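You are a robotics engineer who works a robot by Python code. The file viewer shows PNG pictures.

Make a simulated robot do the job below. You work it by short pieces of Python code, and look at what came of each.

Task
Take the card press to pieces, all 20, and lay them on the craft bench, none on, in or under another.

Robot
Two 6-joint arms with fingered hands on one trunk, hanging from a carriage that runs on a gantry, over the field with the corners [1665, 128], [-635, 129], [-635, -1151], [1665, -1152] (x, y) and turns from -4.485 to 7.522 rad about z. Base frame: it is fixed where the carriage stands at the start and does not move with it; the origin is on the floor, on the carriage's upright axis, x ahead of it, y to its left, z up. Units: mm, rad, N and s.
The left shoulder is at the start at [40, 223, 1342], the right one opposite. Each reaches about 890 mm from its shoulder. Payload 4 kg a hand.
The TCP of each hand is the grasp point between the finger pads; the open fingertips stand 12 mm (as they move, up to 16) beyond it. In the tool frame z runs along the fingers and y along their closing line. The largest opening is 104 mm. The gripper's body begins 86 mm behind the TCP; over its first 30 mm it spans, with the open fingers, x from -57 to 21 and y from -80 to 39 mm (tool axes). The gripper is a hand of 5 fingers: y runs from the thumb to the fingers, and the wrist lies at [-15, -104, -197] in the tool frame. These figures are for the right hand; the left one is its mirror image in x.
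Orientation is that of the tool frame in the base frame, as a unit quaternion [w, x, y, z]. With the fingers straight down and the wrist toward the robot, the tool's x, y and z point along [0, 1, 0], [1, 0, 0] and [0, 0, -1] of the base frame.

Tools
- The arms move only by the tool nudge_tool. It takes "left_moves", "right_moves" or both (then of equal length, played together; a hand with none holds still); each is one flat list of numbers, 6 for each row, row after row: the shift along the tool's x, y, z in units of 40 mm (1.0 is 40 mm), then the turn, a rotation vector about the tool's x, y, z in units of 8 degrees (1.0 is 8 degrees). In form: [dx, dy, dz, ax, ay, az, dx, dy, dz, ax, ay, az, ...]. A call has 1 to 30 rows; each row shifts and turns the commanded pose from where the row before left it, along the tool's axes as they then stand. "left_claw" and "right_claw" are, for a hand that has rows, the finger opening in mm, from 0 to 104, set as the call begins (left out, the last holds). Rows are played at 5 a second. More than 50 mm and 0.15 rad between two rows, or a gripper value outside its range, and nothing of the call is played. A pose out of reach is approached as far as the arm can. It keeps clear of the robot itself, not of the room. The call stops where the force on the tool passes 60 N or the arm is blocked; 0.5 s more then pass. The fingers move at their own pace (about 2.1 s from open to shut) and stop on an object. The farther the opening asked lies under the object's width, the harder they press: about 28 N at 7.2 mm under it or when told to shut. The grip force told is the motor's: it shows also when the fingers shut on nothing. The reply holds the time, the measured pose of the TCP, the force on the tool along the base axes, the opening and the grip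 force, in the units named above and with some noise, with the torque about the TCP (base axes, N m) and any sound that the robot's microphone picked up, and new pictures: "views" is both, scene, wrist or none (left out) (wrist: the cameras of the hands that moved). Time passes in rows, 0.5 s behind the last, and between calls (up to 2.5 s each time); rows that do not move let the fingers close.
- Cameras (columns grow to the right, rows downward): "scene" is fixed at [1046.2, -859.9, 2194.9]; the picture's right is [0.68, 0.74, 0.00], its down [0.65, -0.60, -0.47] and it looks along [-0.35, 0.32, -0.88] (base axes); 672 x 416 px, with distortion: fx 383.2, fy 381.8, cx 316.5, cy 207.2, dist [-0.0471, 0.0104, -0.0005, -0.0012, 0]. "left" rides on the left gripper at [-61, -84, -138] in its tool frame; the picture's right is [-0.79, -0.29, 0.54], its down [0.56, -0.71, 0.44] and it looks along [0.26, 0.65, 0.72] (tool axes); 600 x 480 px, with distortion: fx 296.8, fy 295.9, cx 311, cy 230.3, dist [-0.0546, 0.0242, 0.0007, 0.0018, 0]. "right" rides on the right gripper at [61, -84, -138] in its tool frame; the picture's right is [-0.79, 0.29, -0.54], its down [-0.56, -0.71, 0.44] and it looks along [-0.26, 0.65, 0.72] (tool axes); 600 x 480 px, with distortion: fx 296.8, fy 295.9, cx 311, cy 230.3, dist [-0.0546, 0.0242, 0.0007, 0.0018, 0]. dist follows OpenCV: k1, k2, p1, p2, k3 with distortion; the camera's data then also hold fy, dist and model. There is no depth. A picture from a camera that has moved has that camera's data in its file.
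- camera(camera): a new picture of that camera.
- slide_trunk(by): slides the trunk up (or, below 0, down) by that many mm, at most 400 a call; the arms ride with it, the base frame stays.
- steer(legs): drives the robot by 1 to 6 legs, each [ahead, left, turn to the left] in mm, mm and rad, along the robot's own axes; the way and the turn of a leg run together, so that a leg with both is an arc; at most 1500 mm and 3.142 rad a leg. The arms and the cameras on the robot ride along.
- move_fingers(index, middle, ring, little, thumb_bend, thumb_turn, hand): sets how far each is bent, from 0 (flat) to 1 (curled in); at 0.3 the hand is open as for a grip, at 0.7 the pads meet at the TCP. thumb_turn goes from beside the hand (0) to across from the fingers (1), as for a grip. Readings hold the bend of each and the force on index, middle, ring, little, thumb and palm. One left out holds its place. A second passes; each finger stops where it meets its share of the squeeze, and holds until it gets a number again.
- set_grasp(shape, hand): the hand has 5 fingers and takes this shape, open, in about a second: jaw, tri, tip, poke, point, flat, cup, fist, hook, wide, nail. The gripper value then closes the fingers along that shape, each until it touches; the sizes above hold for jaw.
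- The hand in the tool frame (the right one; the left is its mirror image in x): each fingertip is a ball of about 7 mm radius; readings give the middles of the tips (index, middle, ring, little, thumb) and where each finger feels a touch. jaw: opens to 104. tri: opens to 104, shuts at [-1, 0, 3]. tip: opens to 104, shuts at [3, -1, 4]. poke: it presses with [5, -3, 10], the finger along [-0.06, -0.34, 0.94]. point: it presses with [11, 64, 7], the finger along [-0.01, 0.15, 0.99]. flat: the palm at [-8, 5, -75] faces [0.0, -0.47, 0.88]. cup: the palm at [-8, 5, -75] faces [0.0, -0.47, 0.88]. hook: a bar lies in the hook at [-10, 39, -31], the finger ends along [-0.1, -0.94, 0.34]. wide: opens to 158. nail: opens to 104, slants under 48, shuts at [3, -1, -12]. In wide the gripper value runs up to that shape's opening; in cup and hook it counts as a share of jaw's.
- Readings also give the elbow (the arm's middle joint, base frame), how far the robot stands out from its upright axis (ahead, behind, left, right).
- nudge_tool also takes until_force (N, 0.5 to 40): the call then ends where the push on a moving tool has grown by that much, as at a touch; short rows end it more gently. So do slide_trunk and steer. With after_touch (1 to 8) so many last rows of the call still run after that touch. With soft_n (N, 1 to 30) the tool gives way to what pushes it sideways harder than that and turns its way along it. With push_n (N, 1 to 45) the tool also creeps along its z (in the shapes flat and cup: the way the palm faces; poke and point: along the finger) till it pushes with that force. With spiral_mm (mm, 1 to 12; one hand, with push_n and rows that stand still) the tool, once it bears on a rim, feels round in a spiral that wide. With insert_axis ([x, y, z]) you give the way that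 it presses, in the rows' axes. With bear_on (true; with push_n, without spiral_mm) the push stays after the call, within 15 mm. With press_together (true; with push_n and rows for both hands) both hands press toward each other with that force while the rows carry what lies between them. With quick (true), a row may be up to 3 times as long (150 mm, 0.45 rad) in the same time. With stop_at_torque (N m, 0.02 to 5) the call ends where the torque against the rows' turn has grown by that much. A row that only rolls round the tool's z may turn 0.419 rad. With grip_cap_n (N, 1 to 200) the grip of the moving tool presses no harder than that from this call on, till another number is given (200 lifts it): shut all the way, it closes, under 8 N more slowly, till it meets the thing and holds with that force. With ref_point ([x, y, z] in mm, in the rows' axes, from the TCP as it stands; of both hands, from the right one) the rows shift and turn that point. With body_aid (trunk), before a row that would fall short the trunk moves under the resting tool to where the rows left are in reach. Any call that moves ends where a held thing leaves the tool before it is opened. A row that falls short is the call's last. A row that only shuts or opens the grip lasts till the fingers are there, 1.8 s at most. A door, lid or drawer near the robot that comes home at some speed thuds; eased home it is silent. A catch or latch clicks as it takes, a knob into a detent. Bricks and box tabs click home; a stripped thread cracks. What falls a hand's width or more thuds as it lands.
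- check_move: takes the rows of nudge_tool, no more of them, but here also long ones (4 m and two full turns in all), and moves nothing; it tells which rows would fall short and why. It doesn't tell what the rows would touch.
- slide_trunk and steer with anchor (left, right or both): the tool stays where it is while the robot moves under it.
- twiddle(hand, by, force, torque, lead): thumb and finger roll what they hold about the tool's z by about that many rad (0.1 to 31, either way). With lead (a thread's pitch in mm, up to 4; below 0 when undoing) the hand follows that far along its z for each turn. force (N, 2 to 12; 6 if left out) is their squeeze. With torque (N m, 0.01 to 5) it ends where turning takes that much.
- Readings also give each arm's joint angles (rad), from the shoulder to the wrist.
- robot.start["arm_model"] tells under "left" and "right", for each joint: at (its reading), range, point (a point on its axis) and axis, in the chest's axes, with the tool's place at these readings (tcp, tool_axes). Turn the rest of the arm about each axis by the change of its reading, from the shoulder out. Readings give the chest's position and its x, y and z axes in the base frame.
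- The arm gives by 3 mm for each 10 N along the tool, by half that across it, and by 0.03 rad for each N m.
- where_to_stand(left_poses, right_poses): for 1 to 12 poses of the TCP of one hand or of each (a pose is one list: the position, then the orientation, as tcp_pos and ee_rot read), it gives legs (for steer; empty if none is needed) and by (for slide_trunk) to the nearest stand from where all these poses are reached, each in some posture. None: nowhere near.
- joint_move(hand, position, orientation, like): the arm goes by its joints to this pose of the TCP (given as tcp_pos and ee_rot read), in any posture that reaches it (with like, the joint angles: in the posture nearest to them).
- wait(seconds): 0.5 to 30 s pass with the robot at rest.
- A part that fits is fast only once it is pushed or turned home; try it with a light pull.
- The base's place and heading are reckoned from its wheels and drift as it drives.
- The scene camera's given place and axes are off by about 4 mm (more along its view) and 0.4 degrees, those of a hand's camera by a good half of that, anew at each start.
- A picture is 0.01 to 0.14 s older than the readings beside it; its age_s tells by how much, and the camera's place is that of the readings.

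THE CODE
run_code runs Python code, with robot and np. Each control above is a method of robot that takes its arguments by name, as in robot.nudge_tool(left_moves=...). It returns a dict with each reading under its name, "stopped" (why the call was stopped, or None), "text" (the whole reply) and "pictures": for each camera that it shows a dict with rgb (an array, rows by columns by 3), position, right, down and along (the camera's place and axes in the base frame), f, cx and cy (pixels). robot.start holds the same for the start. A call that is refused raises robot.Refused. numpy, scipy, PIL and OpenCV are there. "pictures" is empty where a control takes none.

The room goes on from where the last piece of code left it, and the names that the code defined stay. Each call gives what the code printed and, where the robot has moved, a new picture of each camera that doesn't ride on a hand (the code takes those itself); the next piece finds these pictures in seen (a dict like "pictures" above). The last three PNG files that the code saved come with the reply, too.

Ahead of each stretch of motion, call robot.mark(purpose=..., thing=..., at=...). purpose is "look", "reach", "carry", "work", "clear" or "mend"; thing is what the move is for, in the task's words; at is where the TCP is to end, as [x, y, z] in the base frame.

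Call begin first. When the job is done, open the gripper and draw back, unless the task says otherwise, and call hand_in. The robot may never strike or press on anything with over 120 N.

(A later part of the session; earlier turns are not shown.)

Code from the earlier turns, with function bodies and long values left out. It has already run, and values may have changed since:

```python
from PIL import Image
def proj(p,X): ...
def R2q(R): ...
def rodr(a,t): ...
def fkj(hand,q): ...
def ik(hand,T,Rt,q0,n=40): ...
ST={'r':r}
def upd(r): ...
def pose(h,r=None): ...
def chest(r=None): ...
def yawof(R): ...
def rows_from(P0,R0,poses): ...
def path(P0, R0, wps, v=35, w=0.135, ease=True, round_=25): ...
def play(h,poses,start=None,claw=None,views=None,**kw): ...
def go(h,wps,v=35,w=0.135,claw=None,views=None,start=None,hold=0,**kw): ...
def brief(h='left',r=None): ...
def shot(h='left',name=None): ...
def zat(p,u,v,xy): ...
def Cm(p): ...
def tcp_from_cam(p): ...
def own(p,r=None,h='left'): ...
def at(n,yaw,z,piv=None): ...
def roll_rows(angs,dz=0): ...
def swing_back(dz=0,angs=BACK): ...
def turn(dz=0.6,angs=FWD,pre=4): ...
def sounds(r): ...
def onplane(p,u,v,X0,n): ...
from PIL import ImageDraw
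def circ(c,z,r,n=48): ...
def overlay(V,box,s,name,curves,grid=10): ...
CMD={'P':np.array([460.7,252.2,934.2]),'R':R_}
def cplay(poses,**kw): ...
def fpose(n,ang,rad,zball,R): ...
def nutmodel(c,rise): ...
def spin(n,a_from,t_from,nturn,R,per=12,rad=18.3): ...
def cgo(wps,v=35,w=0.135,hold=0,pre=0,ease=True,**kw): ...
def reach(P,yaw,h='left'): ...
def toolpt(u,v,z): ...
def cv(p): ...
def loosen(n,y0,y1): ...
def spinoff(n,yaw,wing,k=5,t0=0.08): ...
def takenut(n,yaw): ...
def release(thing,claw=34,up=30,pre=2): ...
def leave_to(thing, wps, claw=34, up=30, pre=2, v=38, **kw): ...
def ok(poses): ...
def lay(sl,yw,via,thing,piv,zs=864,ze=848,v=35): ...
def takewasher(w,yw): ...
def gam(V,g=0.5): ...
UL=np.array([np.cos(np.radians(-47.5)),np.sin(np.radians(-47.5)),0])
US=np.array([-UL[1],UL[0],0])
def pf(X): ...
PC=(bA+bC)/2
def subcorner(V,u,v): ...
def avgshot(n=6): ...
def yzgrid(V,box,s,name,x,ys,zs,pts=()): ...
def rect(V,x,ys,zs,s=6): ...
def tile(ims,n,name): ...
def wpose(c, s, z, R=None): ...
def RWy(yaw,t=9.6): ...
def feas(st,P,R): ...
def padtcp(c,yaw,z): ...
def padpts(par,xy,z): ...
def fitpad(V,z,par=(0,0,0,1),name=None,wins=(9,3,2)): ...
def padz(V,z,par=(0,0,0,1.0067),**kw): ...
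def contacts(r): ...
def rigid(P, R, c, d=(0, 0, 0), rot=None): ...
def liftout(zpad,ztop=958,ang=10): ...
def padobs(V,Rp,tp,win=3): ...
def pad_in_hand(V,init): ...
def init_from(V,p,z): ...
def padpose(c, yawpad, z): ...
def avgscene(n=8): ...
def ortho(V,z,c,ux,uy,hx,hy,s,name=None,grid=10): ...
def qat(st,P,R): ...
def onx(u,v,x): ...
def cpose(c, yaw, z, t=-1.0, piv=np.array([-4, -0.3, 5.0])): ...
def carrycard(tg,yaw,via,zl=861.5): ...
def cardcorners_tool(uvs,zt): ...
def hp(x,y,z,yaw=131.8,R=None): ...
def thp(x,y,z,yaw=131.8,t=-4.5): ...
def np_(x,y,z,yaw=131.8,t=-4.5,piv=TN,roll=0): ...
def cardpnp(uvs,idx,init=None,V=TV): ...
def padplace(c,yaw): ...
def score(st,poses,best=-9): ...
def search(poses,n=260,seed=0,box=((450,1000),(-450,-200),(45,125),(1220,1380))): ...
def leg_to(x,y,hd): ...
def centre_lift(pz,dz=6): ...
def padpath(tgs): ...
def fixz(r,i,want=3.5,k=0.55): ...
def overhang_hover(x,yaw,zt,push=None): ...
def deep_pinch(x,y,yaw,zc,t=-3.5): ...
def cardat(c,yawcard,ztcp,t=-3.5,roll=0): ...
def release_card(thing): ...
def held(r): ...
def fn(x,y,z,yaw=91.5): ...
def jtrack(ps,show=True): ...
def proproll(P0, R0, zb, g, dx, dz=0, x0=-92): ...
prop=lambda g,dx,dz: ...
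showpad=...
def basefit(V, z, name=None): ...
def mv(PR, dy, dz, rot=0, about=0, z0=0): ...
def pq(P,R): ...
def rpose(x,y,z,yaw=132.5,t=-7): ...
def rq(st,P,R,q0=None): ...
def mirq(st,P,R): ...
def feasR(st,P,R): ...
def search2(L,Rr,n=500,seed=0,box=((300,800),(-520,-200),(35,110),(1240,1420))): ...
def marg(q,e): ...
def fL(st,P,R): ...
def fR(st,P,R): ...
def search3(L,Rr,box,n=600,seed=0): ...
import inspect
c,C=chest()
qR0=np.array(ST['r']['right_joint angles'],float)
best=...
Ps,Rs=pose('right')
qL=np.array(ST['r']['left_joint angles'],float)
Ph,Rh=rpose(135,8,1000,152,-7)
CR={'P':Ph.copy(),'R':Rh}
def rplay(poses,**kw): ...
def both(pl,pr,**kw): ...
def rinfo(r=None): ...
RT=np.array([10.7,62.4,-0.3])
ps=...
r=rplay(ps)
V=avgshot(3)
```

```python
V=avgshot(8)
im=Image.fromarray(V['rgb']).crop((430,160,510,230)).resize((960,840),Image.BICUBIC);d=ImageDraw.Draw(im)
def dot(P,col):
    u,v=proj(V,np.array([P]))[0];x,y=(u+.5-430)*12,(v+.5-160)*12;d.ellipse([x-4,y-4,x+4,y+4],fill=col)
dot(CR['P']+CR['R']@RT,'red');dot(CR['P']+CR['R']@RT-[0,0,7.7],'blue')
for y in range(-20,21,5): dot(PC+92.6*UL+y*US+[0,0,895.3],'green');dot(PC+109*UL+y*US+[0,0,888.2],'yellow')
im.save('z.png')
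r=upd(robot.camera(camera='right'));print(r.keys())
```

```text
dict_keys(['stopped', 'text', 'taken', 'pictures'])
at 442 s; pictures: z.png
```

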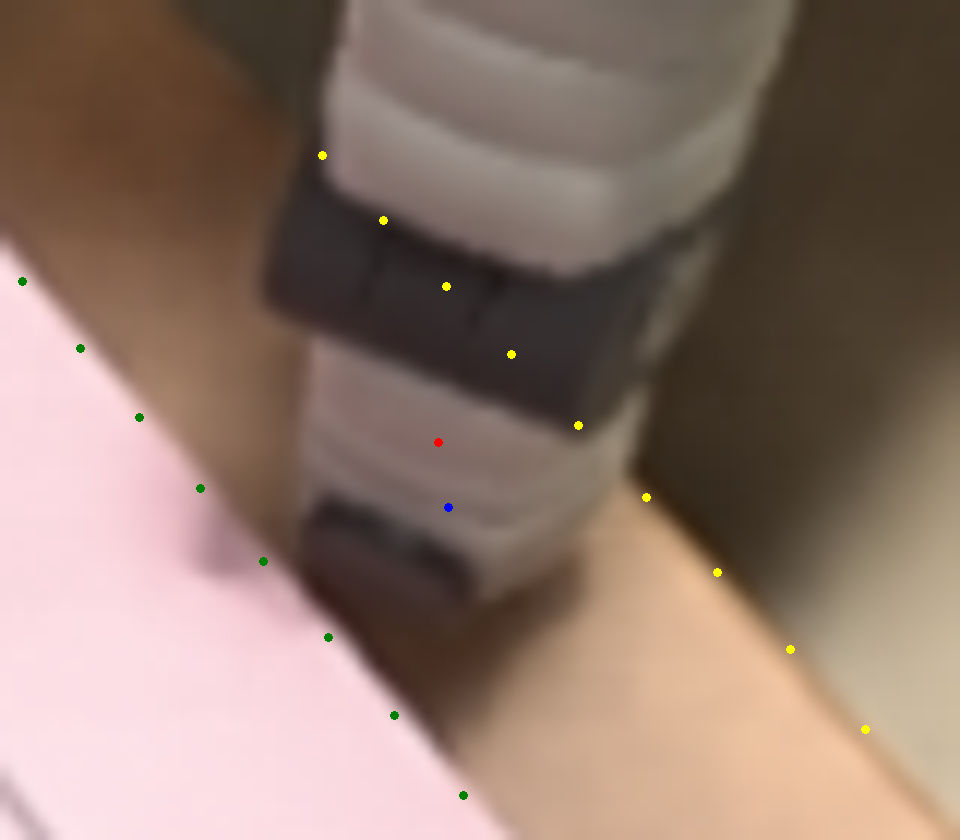

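```python
r=rplay([rpose(101.5,0,894.6,152,-7)]);rinfo()
```

```text
t 442.6 tip cmd [101.5  -0.  894.6] meas [101.   -0.5 895.2] tool [10.7 62.4 -0.3] f 0.1 touch None F [0.5 0.4 0. ] bend 0.29
at 443 s; pictures: scene
```

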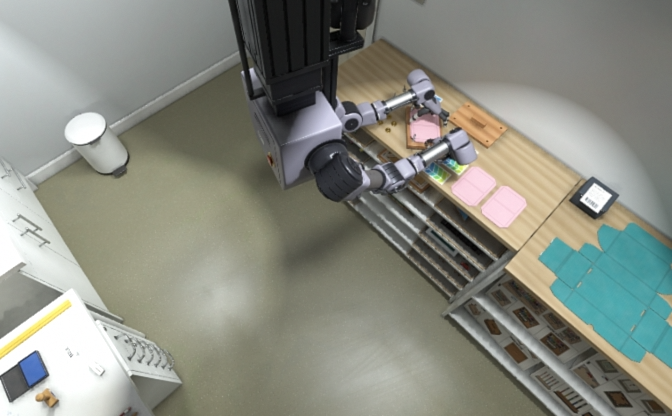

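```python
r=rplay([rpose(101.5,0,893.1,152,-7)]);rinfo()
def zoomtip(name='z.png',V=None):
    V=V or avgshot(6);u0,v0=proj(V,np.array([CR['P']+CR['R']@RT]))[0].round().astype(int)-[40,35]
    im=Image.fromarray(V['rgb']).crop((u0,v0,u0+80,v0+70)).resize((960,840),Image.BICUBIC);d=ImageDraw.Draw(im)
    for P,col in ((CR['P']+CR['R']@RT,'red'),):
        u,v=proj(V,np.array([P]))[0];x,y=(u+.5-u0)*12,(v+.5-v0)*12;d.ellipse([x-4,y-4,x+4,y+4],fill=col)
    im.save(name);return V
V=zoomtip()
```

```text
t 443.2 tip cmd [101.5  -0.  893.1] meas [102.3   0.3 893.8] tool [10.7 62.4 -0.3] f 0.7 touch [ 0.1  0.3 -6.6] F [-0.8  0.   0.2] bend 0.29
at 443 s; pictures: scene, z.png
```

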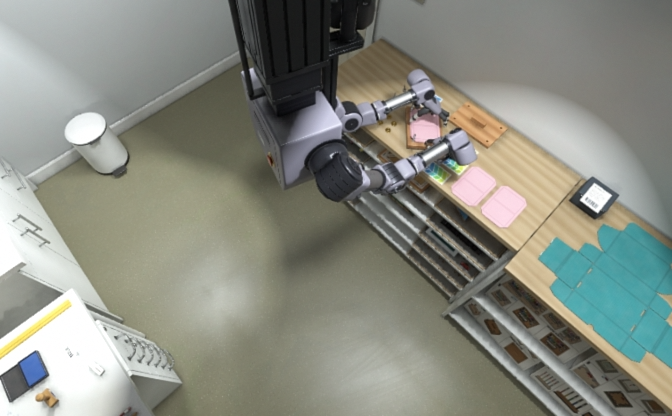

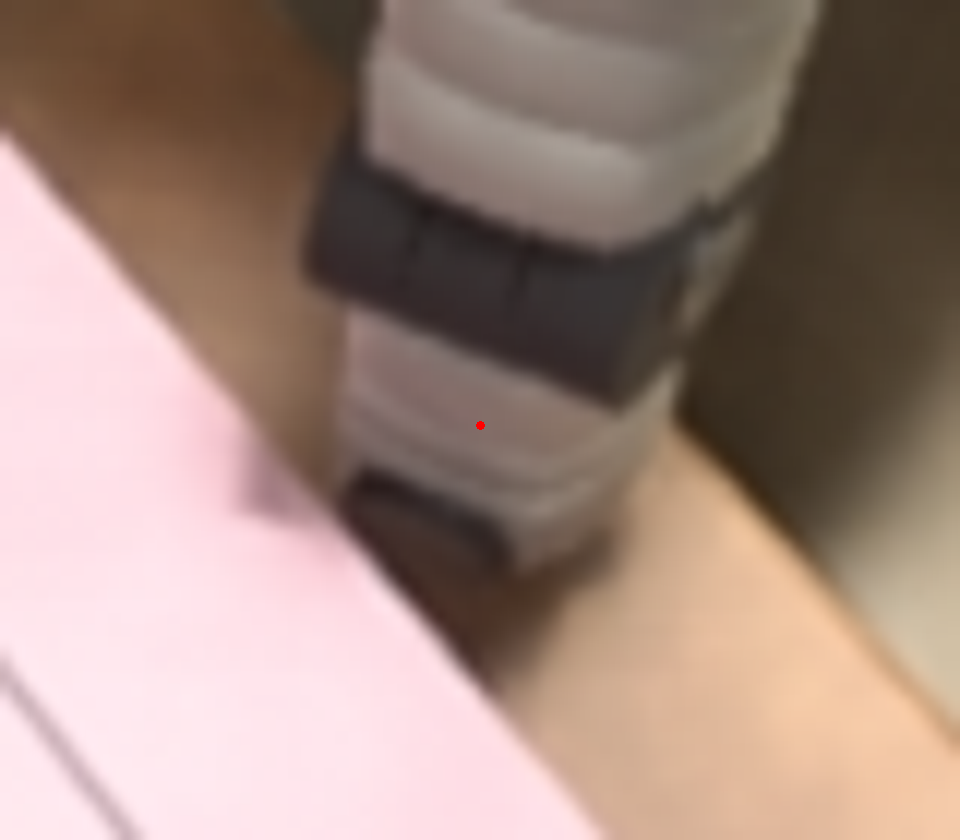

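```python
robot.mark(purpose='work',thing='third pad',at=[float(v) for v in rpose(89,0,932,152,-7)[0]])
r=rplay([rpose(101.3,0,896.6,152,-7),rpose(98,0,896.8,152,-7),rpose(95,0,896.8,152,-7),rpose(93.3,0,896.8,152,-7)]);rinfo()
V=zoomtip();print(padz(V,895.3,(-3,0,0,1.0067)),basefit(V,888))
ortho(V,895.3,PC,UL,US,125,95,4,'o.png');
```

```text
t 444.5 tip cmd [ 94.4   0.2 894.8] meas [ 95.8  -1.6 895.2] tool [10.9 61.1  1.6] f 3.8 touch [-5.6  0.4 -2.5] F [ 3.3 -0.7  2.2] bend 0.3
(array([-4.75,  0.07,  0.47]), np.float64(895.5314077192604), 97, 0.2) {'right': 108.23773916528732, 'top': 75.26378229696176, 'bot': -75.40721416527788}
at 444 s; pictures: scene, z.png, o.png
```

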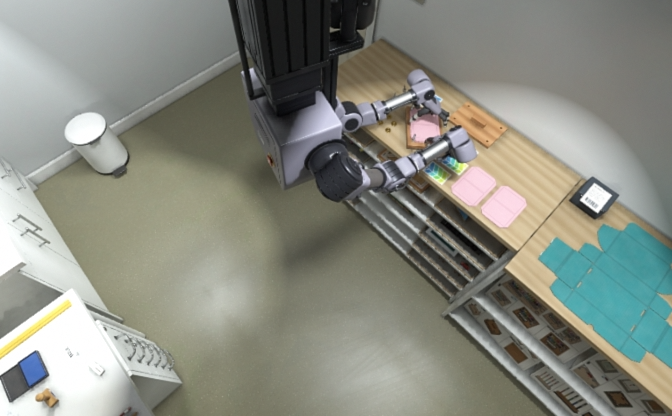

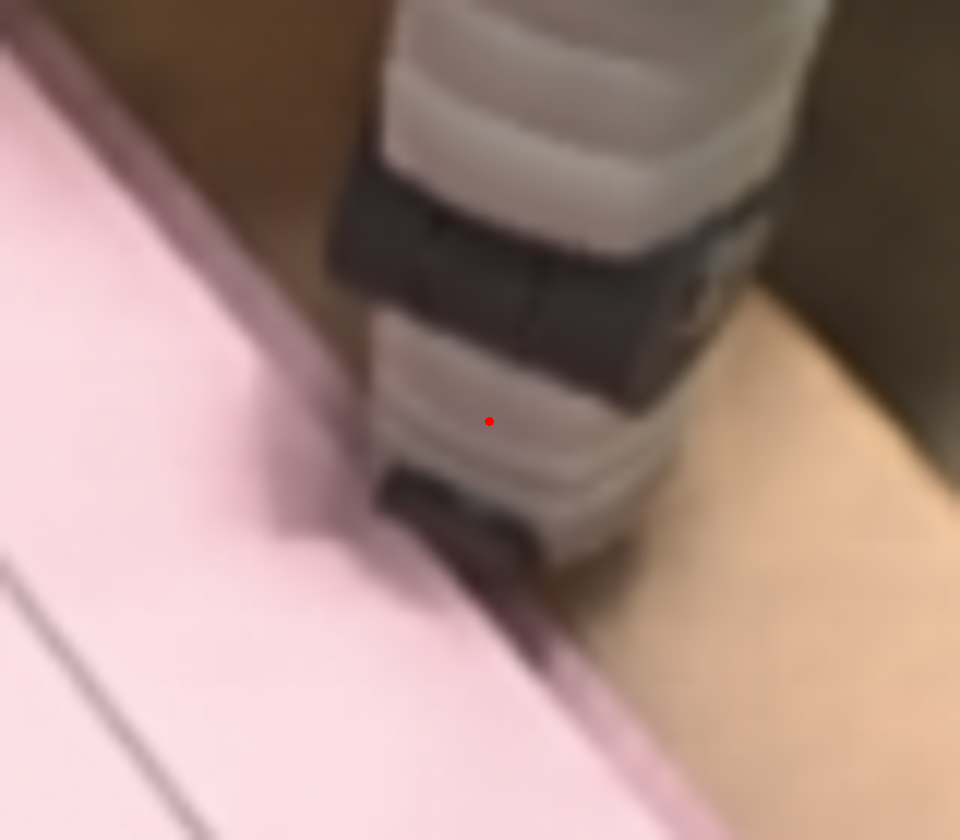

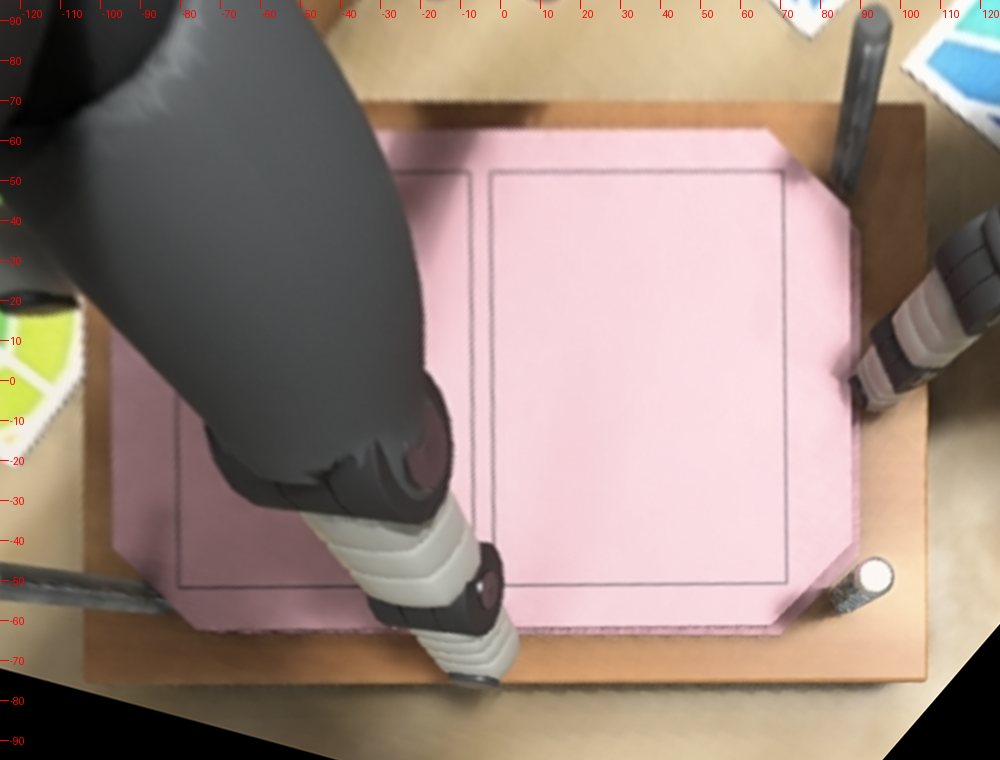

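```python
r=rplay([rpose(93.5,0,900,152,-7),rpose(93.5,0,905,152,-7),rpose(93.2,0,910,152,-7)]);rinfo()
V=zoomtip();Image.fromarray(V['rgb']).resize((1200,960),Image.BICUBIC).save('l.png')
W=shot('right','r.png')
```

```text
t 445.4 tip cmd [ 94.2   0.1 909.9] meas [ 95.1   0.2 908.4] tool [10.9 61.4 -0.3] f 3.8 touch [-7.5  0.2 -4.7] F [ 3.6 -1.  -0.5] bend 0.3
at 445 s; pictures: scene, z.png, l.png, r.png
```

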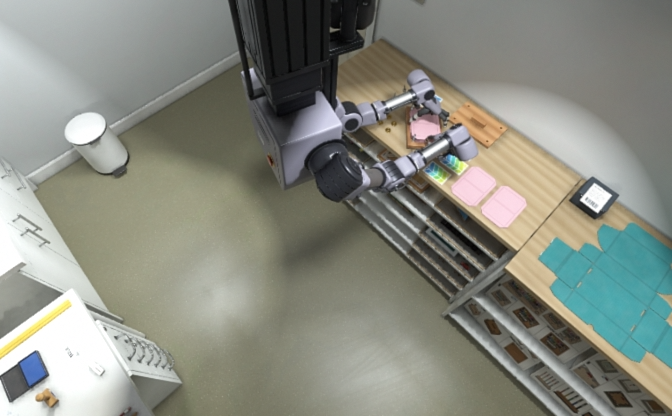

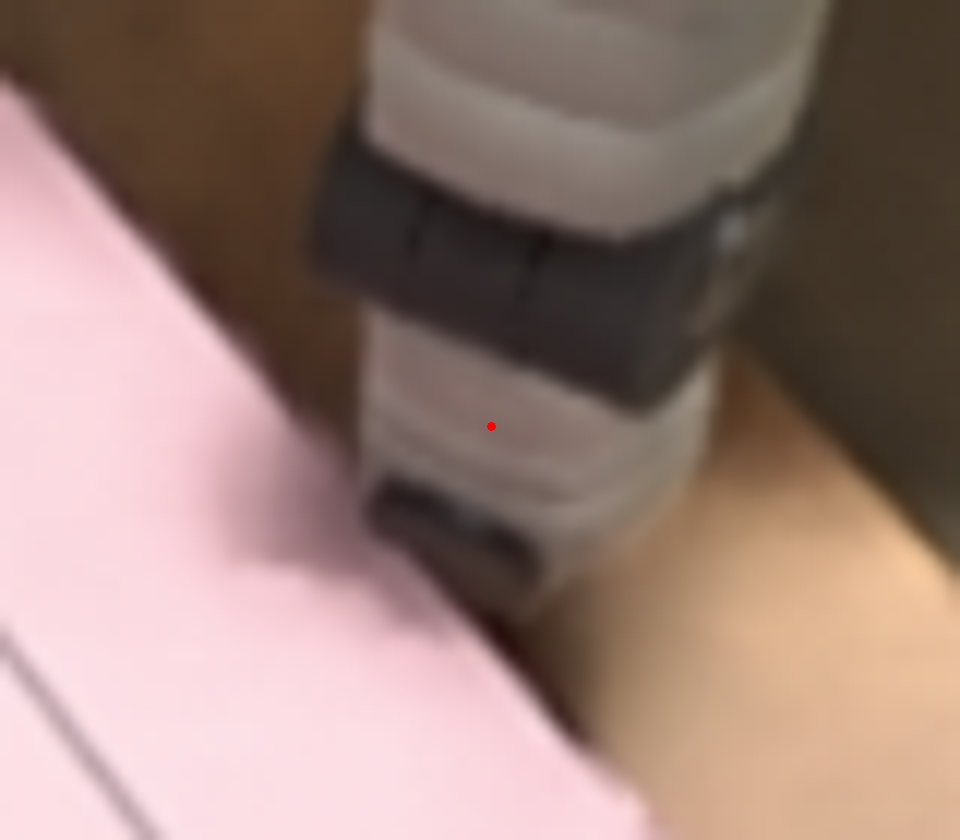

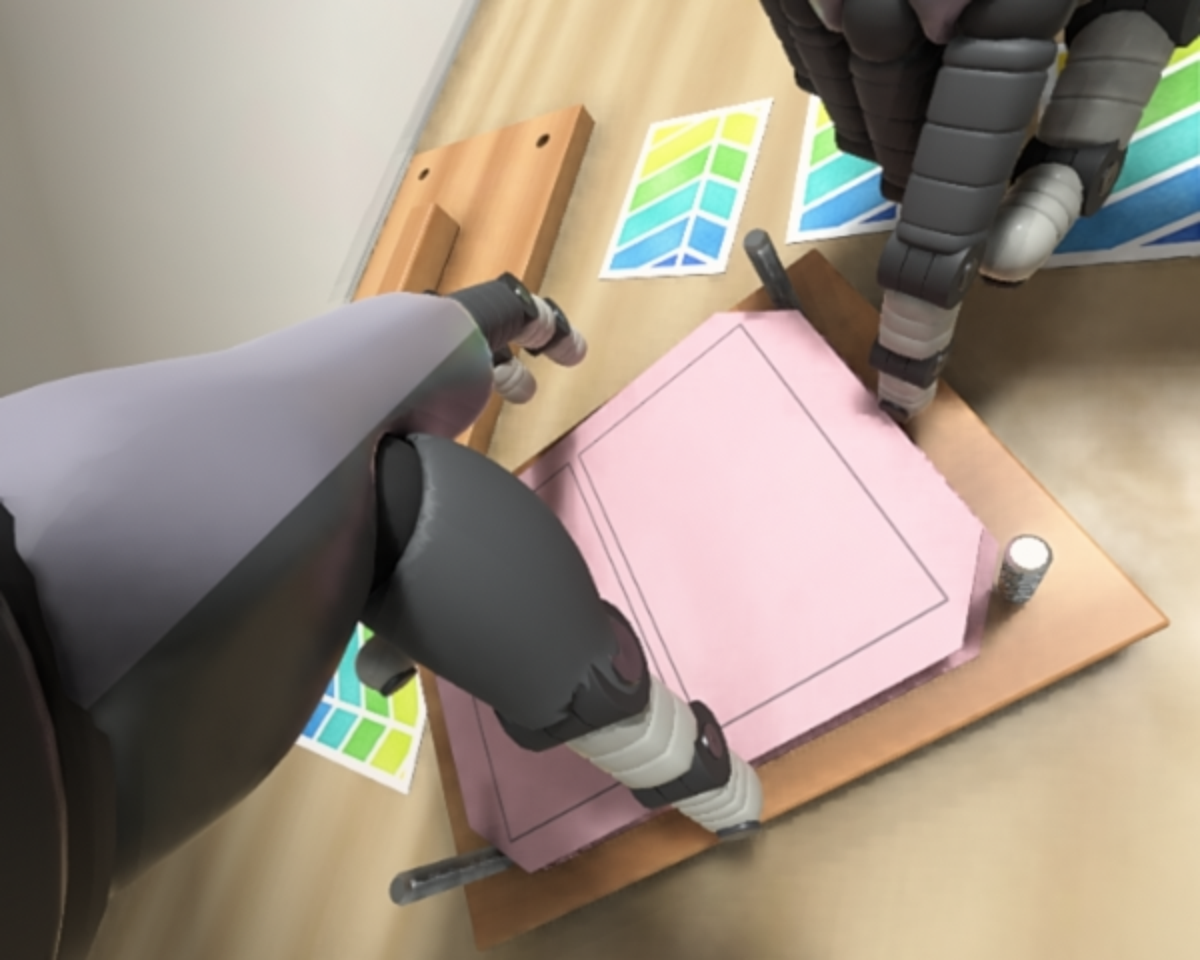

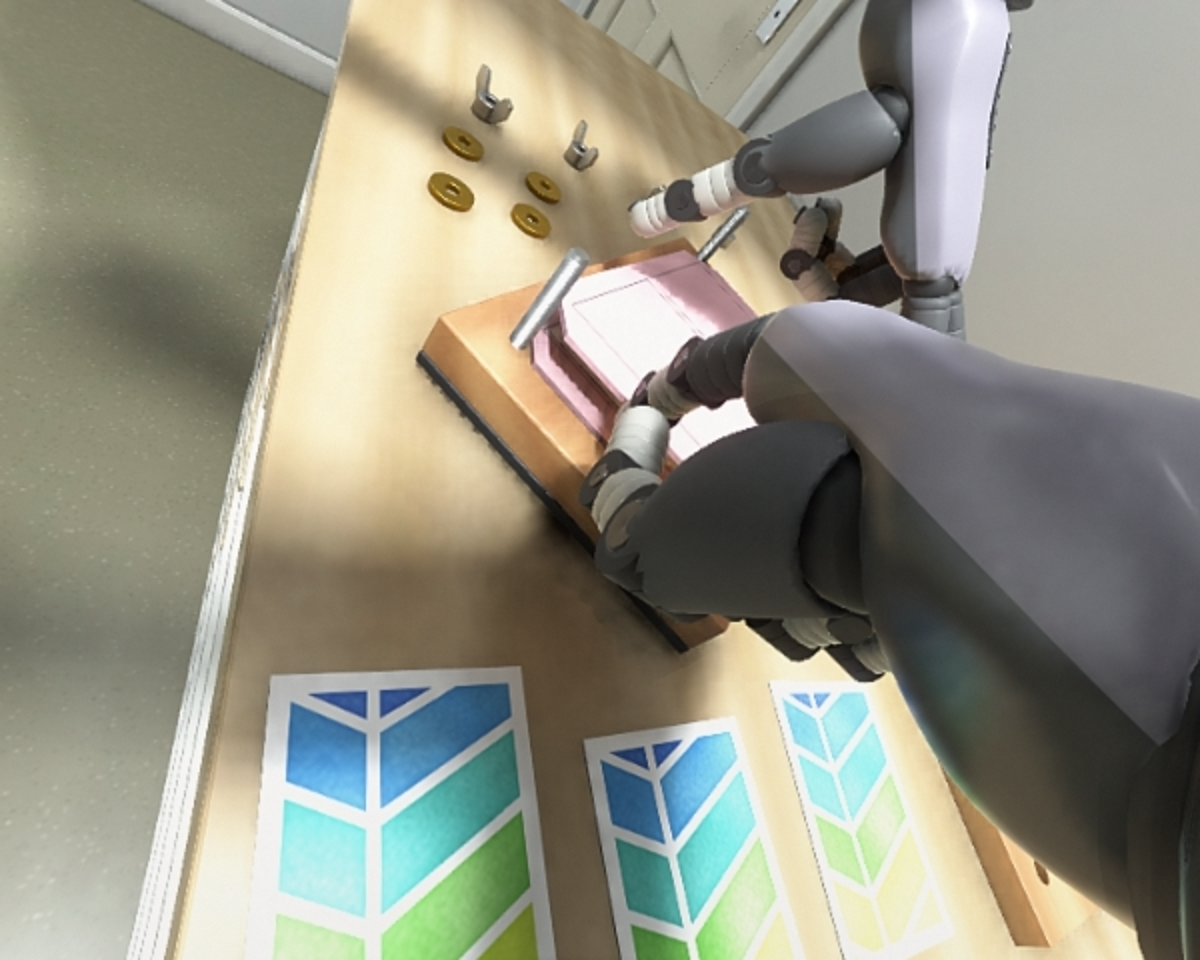

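```python
r=rplay([rpose(92.7,0,917,152,-7),rpose(92.0,0,924,152,-7),rpose(91.2,0,930,152,-7)]);rinfo()
V=avgshot(4);Image.fromarray(V['rgb']).resize((1200,960),Image.BICUBIC).save('l.png')
W=shot('right','r.png')
def tilted_init(V,g,x0=-96.7,z0=895.3,th=0.47):
    Rw=rodr(US,np.radians(-g))@np.stack([UL,US,[0,0,1]],1)@rodr([0,0,1],np.radians(th));tw=PC+x0*UL+[0,0,z0]+Rw[:,0]*92
    return V['R'].T@Rw,V['R'].T@(tw-V['tcp'])
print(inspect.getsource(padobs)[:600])
ini=tilted_init(V,9.8);print([pf(V['tcp']+V['R']@(ini[0]@np.array([x_,0,0])+ini[1])).round(1) for x_ in (-92,0,92)])
Rp,tp=showpad(V,ini);print(basefit(V,888))
```

```text
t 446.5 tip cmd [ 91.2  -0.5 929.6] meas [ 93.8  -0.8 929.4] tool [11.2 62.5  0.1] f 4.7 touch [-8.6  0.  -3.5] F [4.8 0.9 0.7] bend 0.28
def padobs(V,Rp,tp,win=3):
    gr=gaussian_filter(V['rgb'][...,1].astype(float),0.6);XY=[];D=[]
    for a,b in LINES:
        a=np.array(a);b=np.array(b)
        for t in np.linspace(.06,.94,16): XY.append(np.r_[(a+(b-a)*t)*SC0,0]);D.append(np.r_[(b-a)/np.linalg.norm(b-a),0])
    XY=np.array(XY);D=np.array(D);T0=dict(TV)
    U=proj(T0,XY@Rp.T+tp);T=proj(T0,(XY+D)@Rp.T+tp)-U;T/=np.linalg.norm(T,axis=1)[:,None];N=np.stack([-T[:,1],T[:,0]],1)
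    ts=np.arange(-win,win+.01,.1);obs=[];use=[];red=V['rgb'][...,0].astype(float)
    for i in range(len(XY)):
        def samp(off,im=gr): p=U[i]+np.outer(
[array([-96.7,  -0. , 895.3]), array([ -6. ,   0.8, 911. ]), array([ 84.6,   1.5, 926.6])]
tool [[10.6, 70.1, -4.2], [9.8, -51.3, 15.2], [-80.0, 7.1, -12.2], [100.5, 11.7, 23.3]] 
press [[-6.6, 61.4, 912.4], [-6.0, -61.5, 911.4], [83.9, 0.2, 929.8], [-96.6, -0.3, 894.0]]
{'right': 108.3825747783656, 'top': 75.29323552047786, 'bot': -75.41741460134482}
at 446 s; pictures: scene, l.png, r.png
```

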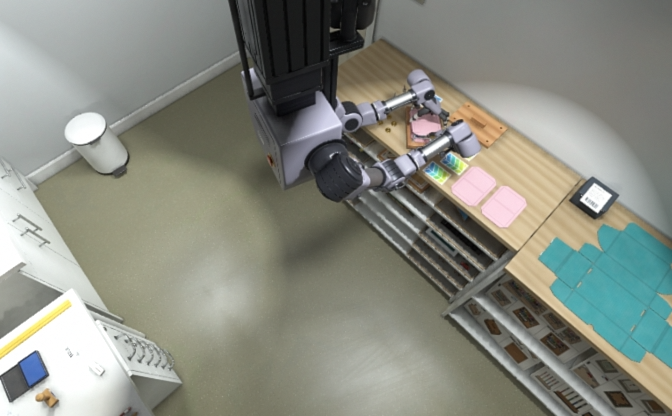

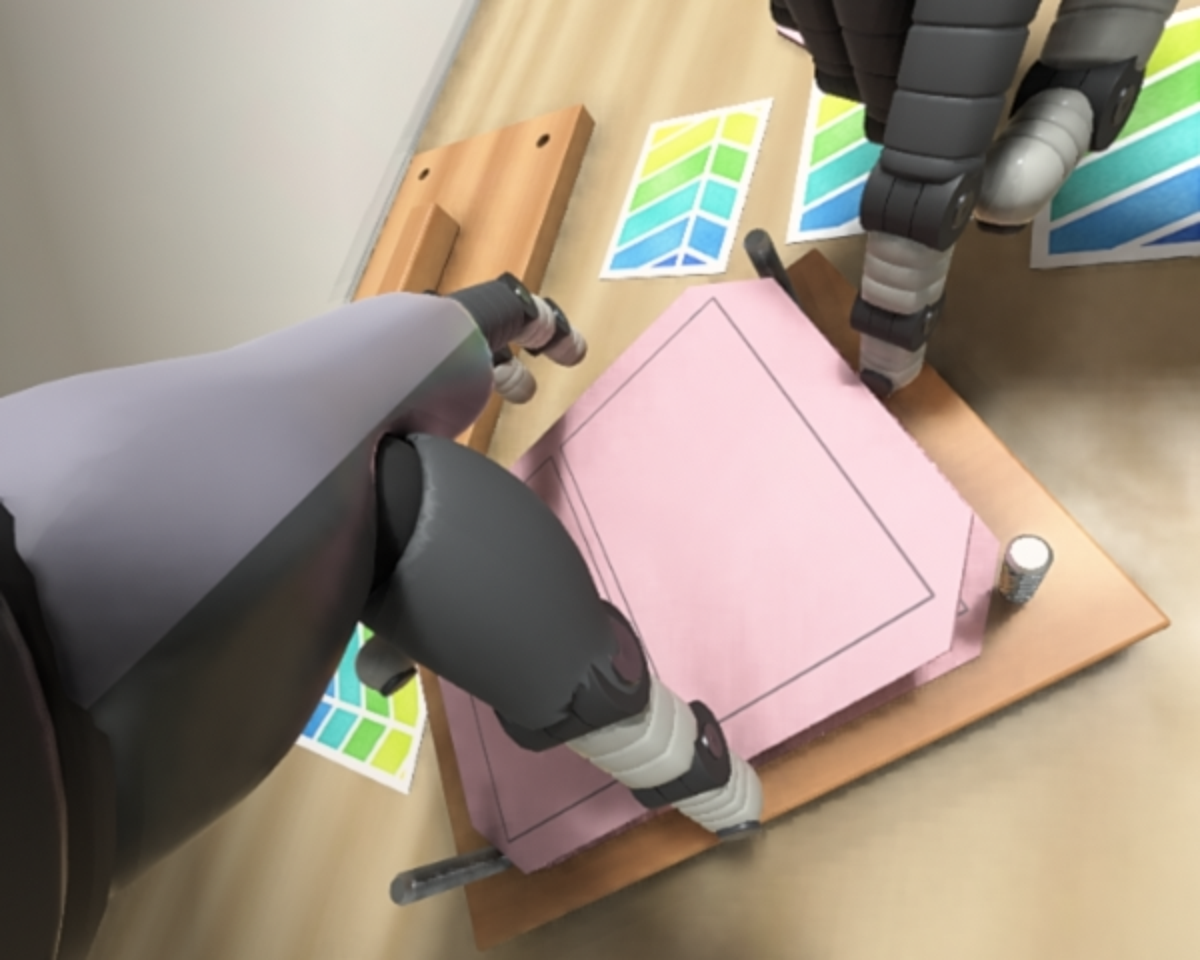

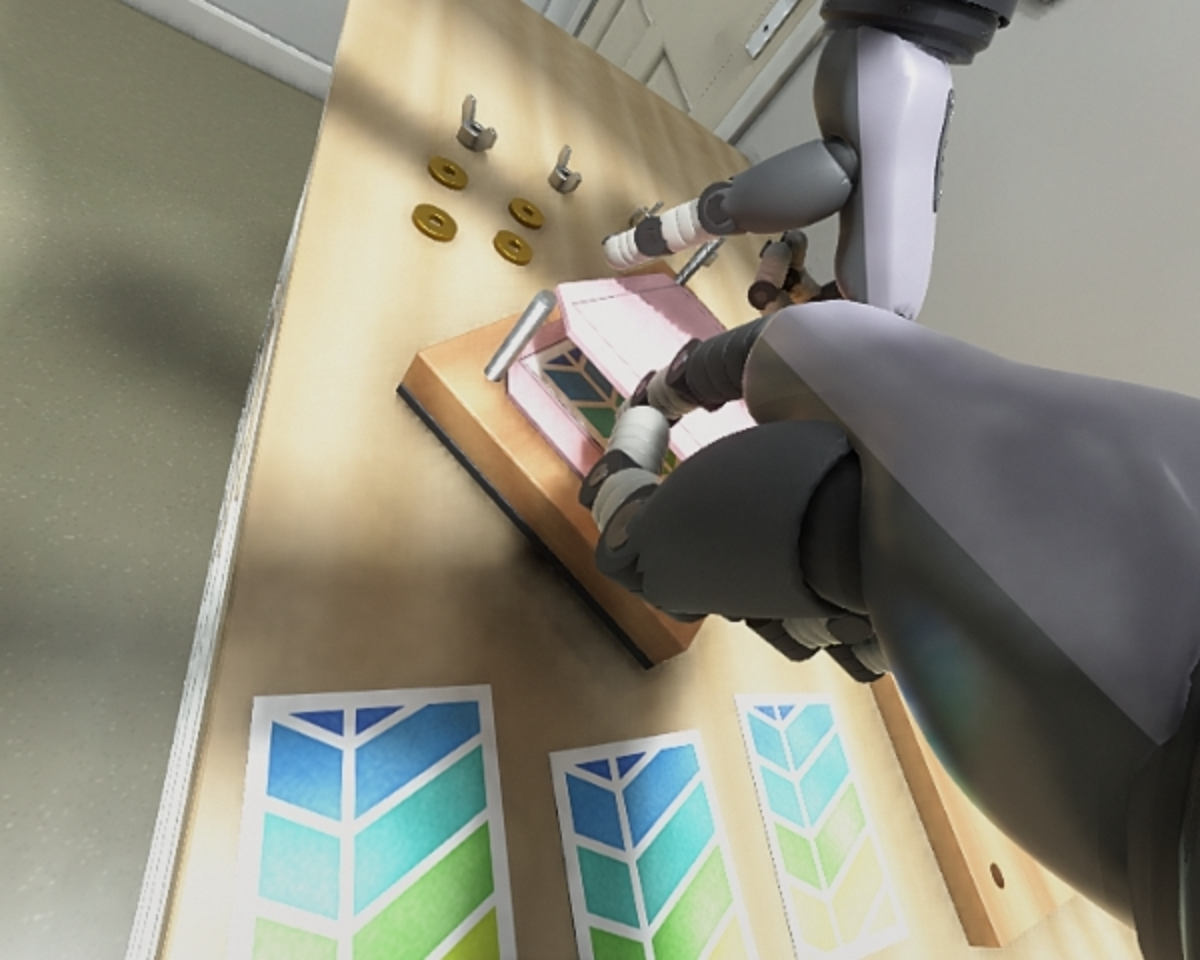

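```python
import linecache
ks=[k for k in linecache.cache if 'site-packages' not in k and '/usr/' not in k]
print(len(ks),ks[:3],ks[-3:])
hits=[k for k in ks if 'thumb_bend' in ''.join(linecache.cache[k][2])]
print(hits)
```

```text
197 ['code0', 'code1', 'code2'] ['code194', 'code195', 'code196']
['code70', 'code71', 'code73', 'code79', 'code81', 'code84', 'code85', 'code90', 'code91', 'code96', 'code139', 'code142', 'code144', 'code161', 'code163', 'code166', 'code169', 'code170', 'code173', 'code174', 'code176', 'code182', 'code196']
at 446 s; pictures: none, as the robot has not moved
```

```python
def slopegrip(cx,ztop,g,s,dz):
    # fingertip middles s from the pad's centre line, dz above its top face; the pad rises by g degrees toward +UL
    c=PC+cx*UL+[0,0,ztop];P,R=wpose(c,s,ztop+dz,RWy(42.5,8.66)@rodr([0,1,0],np.radians(2.0)))
    return rigid(P,R,c,(0,0,0),rodr(US,np.radians(-g)))
G=(-6.3,911.9,11.2)
pl=path(CMD['P'],CMD['R'],[slopegrip(*G,76,9)],12,.1)+[slopegrip(*G,s,dz) for s,dz in ((76,1),(75,-5),(72.5,-7.3),(70.3,-7.3))]
print([pf(slopegrip(*G,70,-7.3)[0]+slopegrip(*G,70,-7.3)[1]@np.array(t)).round(1) for t in ST['r']['left_fingertips']])
jtrack(pl)
if ok(pl):
    robot.mark(purpose='reach',thing='third pad',at=[float(v) for v in pl[-1][0]])
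    r=upd(robot.move_fingers(thumb_bend=.23,hand='left'));print(r['left_fingertips'])
    r=both(pl,[rpose(91.8,0,930,152,-7)],grip_cap_n=5);rinfo();print(r['left_finger forces'],contacts(r),r['left_joint angles'])
    V=avgshot(4);Image.fromarray(V['rgb']).resize((1200,960),Image.BICUBIC).save('l.png');W=shot('right','r.png')
    Rp,tp=showpad(V,tilted_init(V,11.2,z0=894))
```

```text
[array([  6.8,  68. , 906.9]), array([-16.6,  69. , 902.5]), array([-39.9, -26.7, 946.8]), array([-56. , -25.2, 949.9]), array([ -4.4, -76.3, 908.1])]
[553. 214. 918.] [ 0.67 -0.23  0.    1.12  0.05 -1.37 -0.41] 0.0
[547. 218. 918.] [ 0.71 -0.18  0.    1.08  0.17 -1.39 -0.4 ] 0.0
[545. 220. 917.] [ 0.72 -0.16  0.    1.06  0.23 -1.4  -0.4 ] 0.0
[546. 219. 909.] [ 0.72 -0.16  0.    1.04  0.23 -1.37 -0.41] 0.0
[546. 217. 903.] [ 0.71 -0.16  0.    1.03  0.22 -1.36 -0.41] 0.0
[544. 215. 901.] [ 0.7  -0.16  0.    1.04  0.23 -1.36 -0.41] 0.0
[542. 214. 901.] [ 0.69 -0.16  0.    1.06  0.23 -1.37 -0.41] 0.0
every row is in reach
[[-13.9, 83.7, -16.3], [9.9, 84.7, -15.8], [25.3, -17.1, -48.3], [40.7, -16.6, -54.1], [-3.0, -65.1, -0.8]]
t 449.3 tip cmd [ 92.6  -1.7 931.4] meas [ 94.2  -2.2 930.8] tool [12.6 62.4 -1.7] f 3.3 touch [-8.5  1.4 -4.7] F [ 3.9 -0.   0.3] bend 0.29
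[0.5, 0.1, 0.0, 0.0, 0.0, 0.0] [('idx', 6.1, 0.5)] [0.693, -0.157, 0.0, 1.059, 0.23, -1.368, -0.412]
tool [[-1.0, 75.8, -22.3], [-1.9, -45.6, -3.0], [-93.4, 15.3, -15.9], [90.5, 14.9, -9.5]] 
press [[-7.2, 61.5, 911.9], [-6.7, -61.5, 911.1], [83.3, 0.2, 929.4], [-97.2, -0.2, 893.7]]
at 449 s; pictures: scene, l.png, r.png
```

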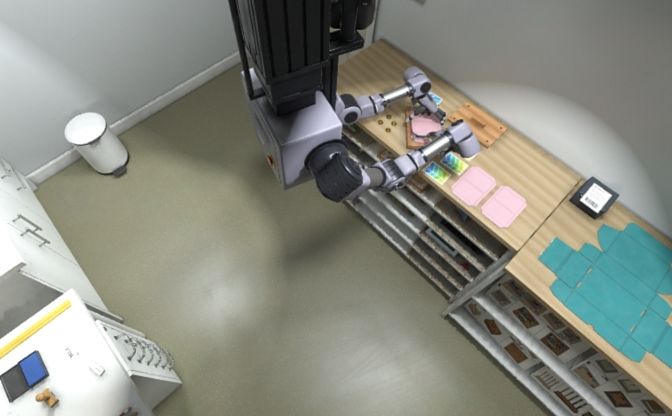

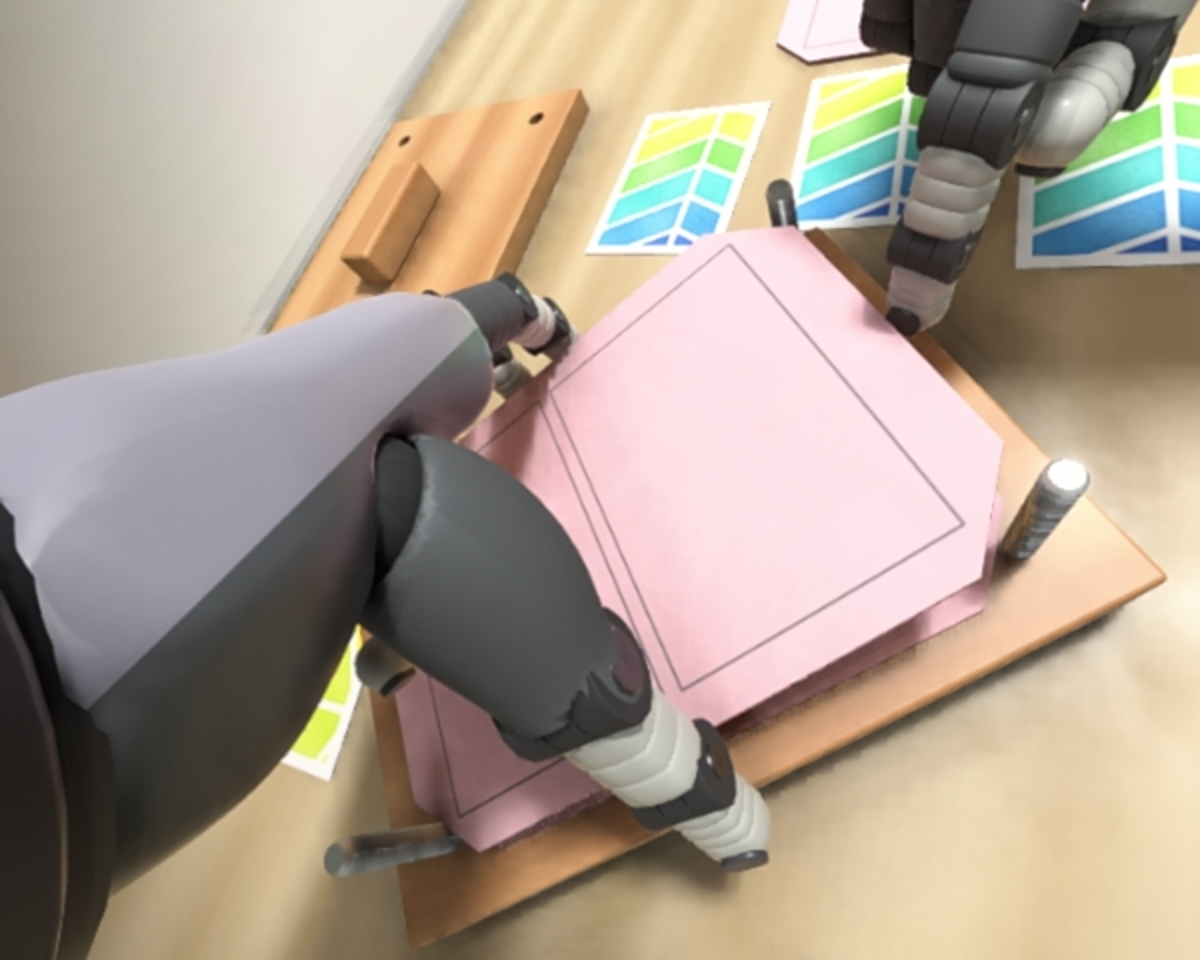

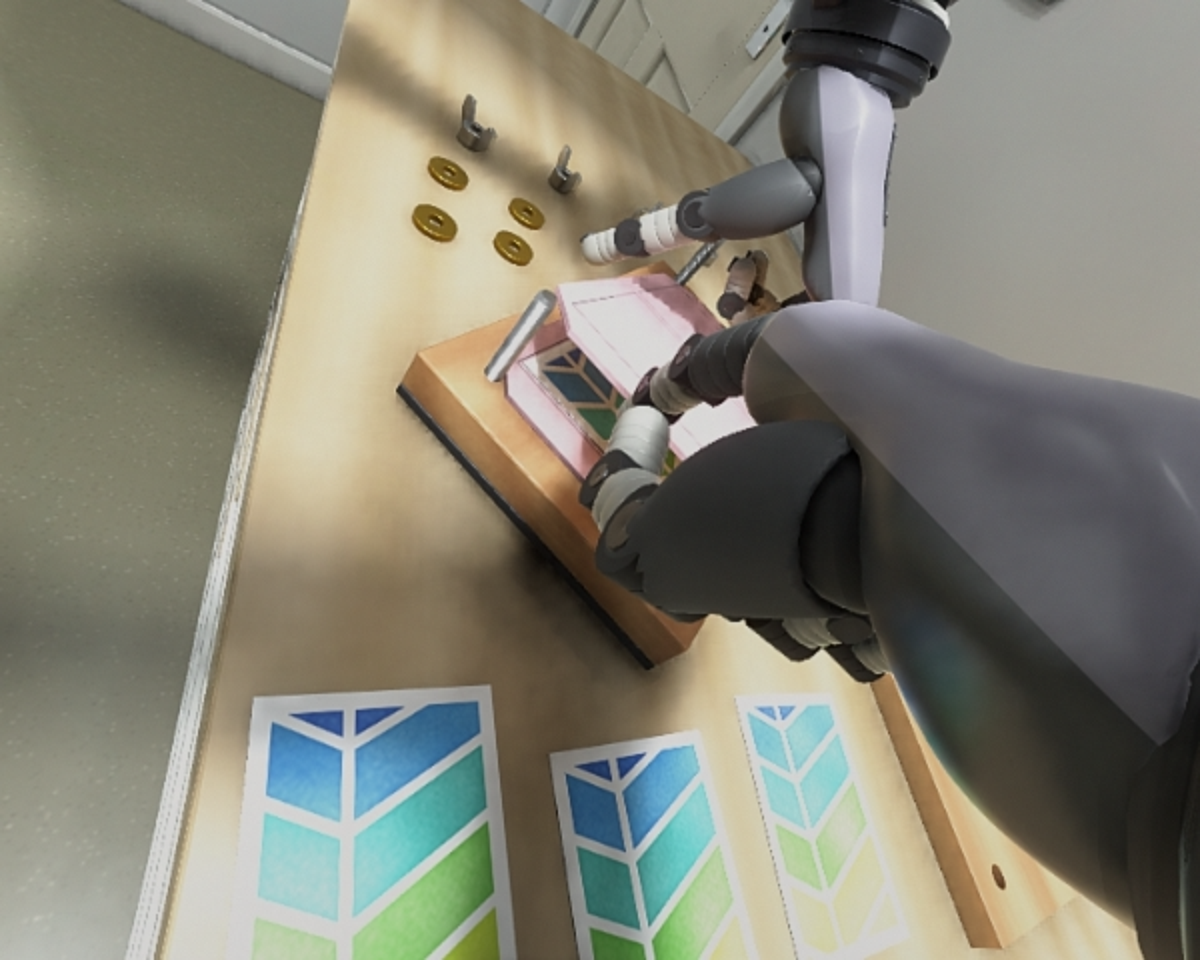

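```python
r=cplay([slopegrip(*G,69.1,-7.3)],grip_cap_n=5);print(r['left_finger forces'],contacts(r))
r=upd(robot.move_fingers(thumb_bend=.56,hand='left'));print(r['left_finger forces'],r['left_bend'],r['left_fingertips'],r.get('left_touch'),contacts(r));rinfo()
V=avgshot(4);Image.fromarray(V['rgb']).resize((1200,960),Image.BICUBIC).save('l.png');W=shot('right','r.png')
Rp,tp=showpad(V,(Rp,tp))
```

```text
[1.0, 0.1, 0.0, 0.0, 0.1, 0.0] [('idx', 6.4, 1.0)]
[1.8, 0.0, 0.0, 0.0, 4.8, 0.0] [0.12, 0.14, 0.92, 0.92, 0.34, 0.99] [[-14.6, 84.5, -16.8], [9.9, 84.7, -15.8], [25.3, -17.1, -48.3], [40.7, -16.6, -54.1], [-0.1, -51.8, 3.4]] [[-14.3, 78.3, -22.3], None, None, None, [-0.2, -45.0, -3.3]] [('idx', 6.2, 1.8), ('thb', 5.6, 4.8)]
t 451.1 tip cmd [ 91.1  -0.8 929.5] meas [ 91.9  -1.9 928.7] tool [11.2 63.3  0.3] f 2.6 touch [-6.3  0.5 -2.7] F [2.1 0.8 0. ] bend 0.29
tool [[-1.2, 78.0, -22.8], [-2.0, -43.3, -2.5], [-93.5, 17.6, -15.0], [90.4, 17.2, -10.3]] 
press [[-7.0, 62.5, 912.1], [-6.5, -60.5, 910.3], [83.7, 1.1, 928.2], [-97.2, 0.9, 894.2]]
at 451 s; pictures: scene, l.png, r.png
```

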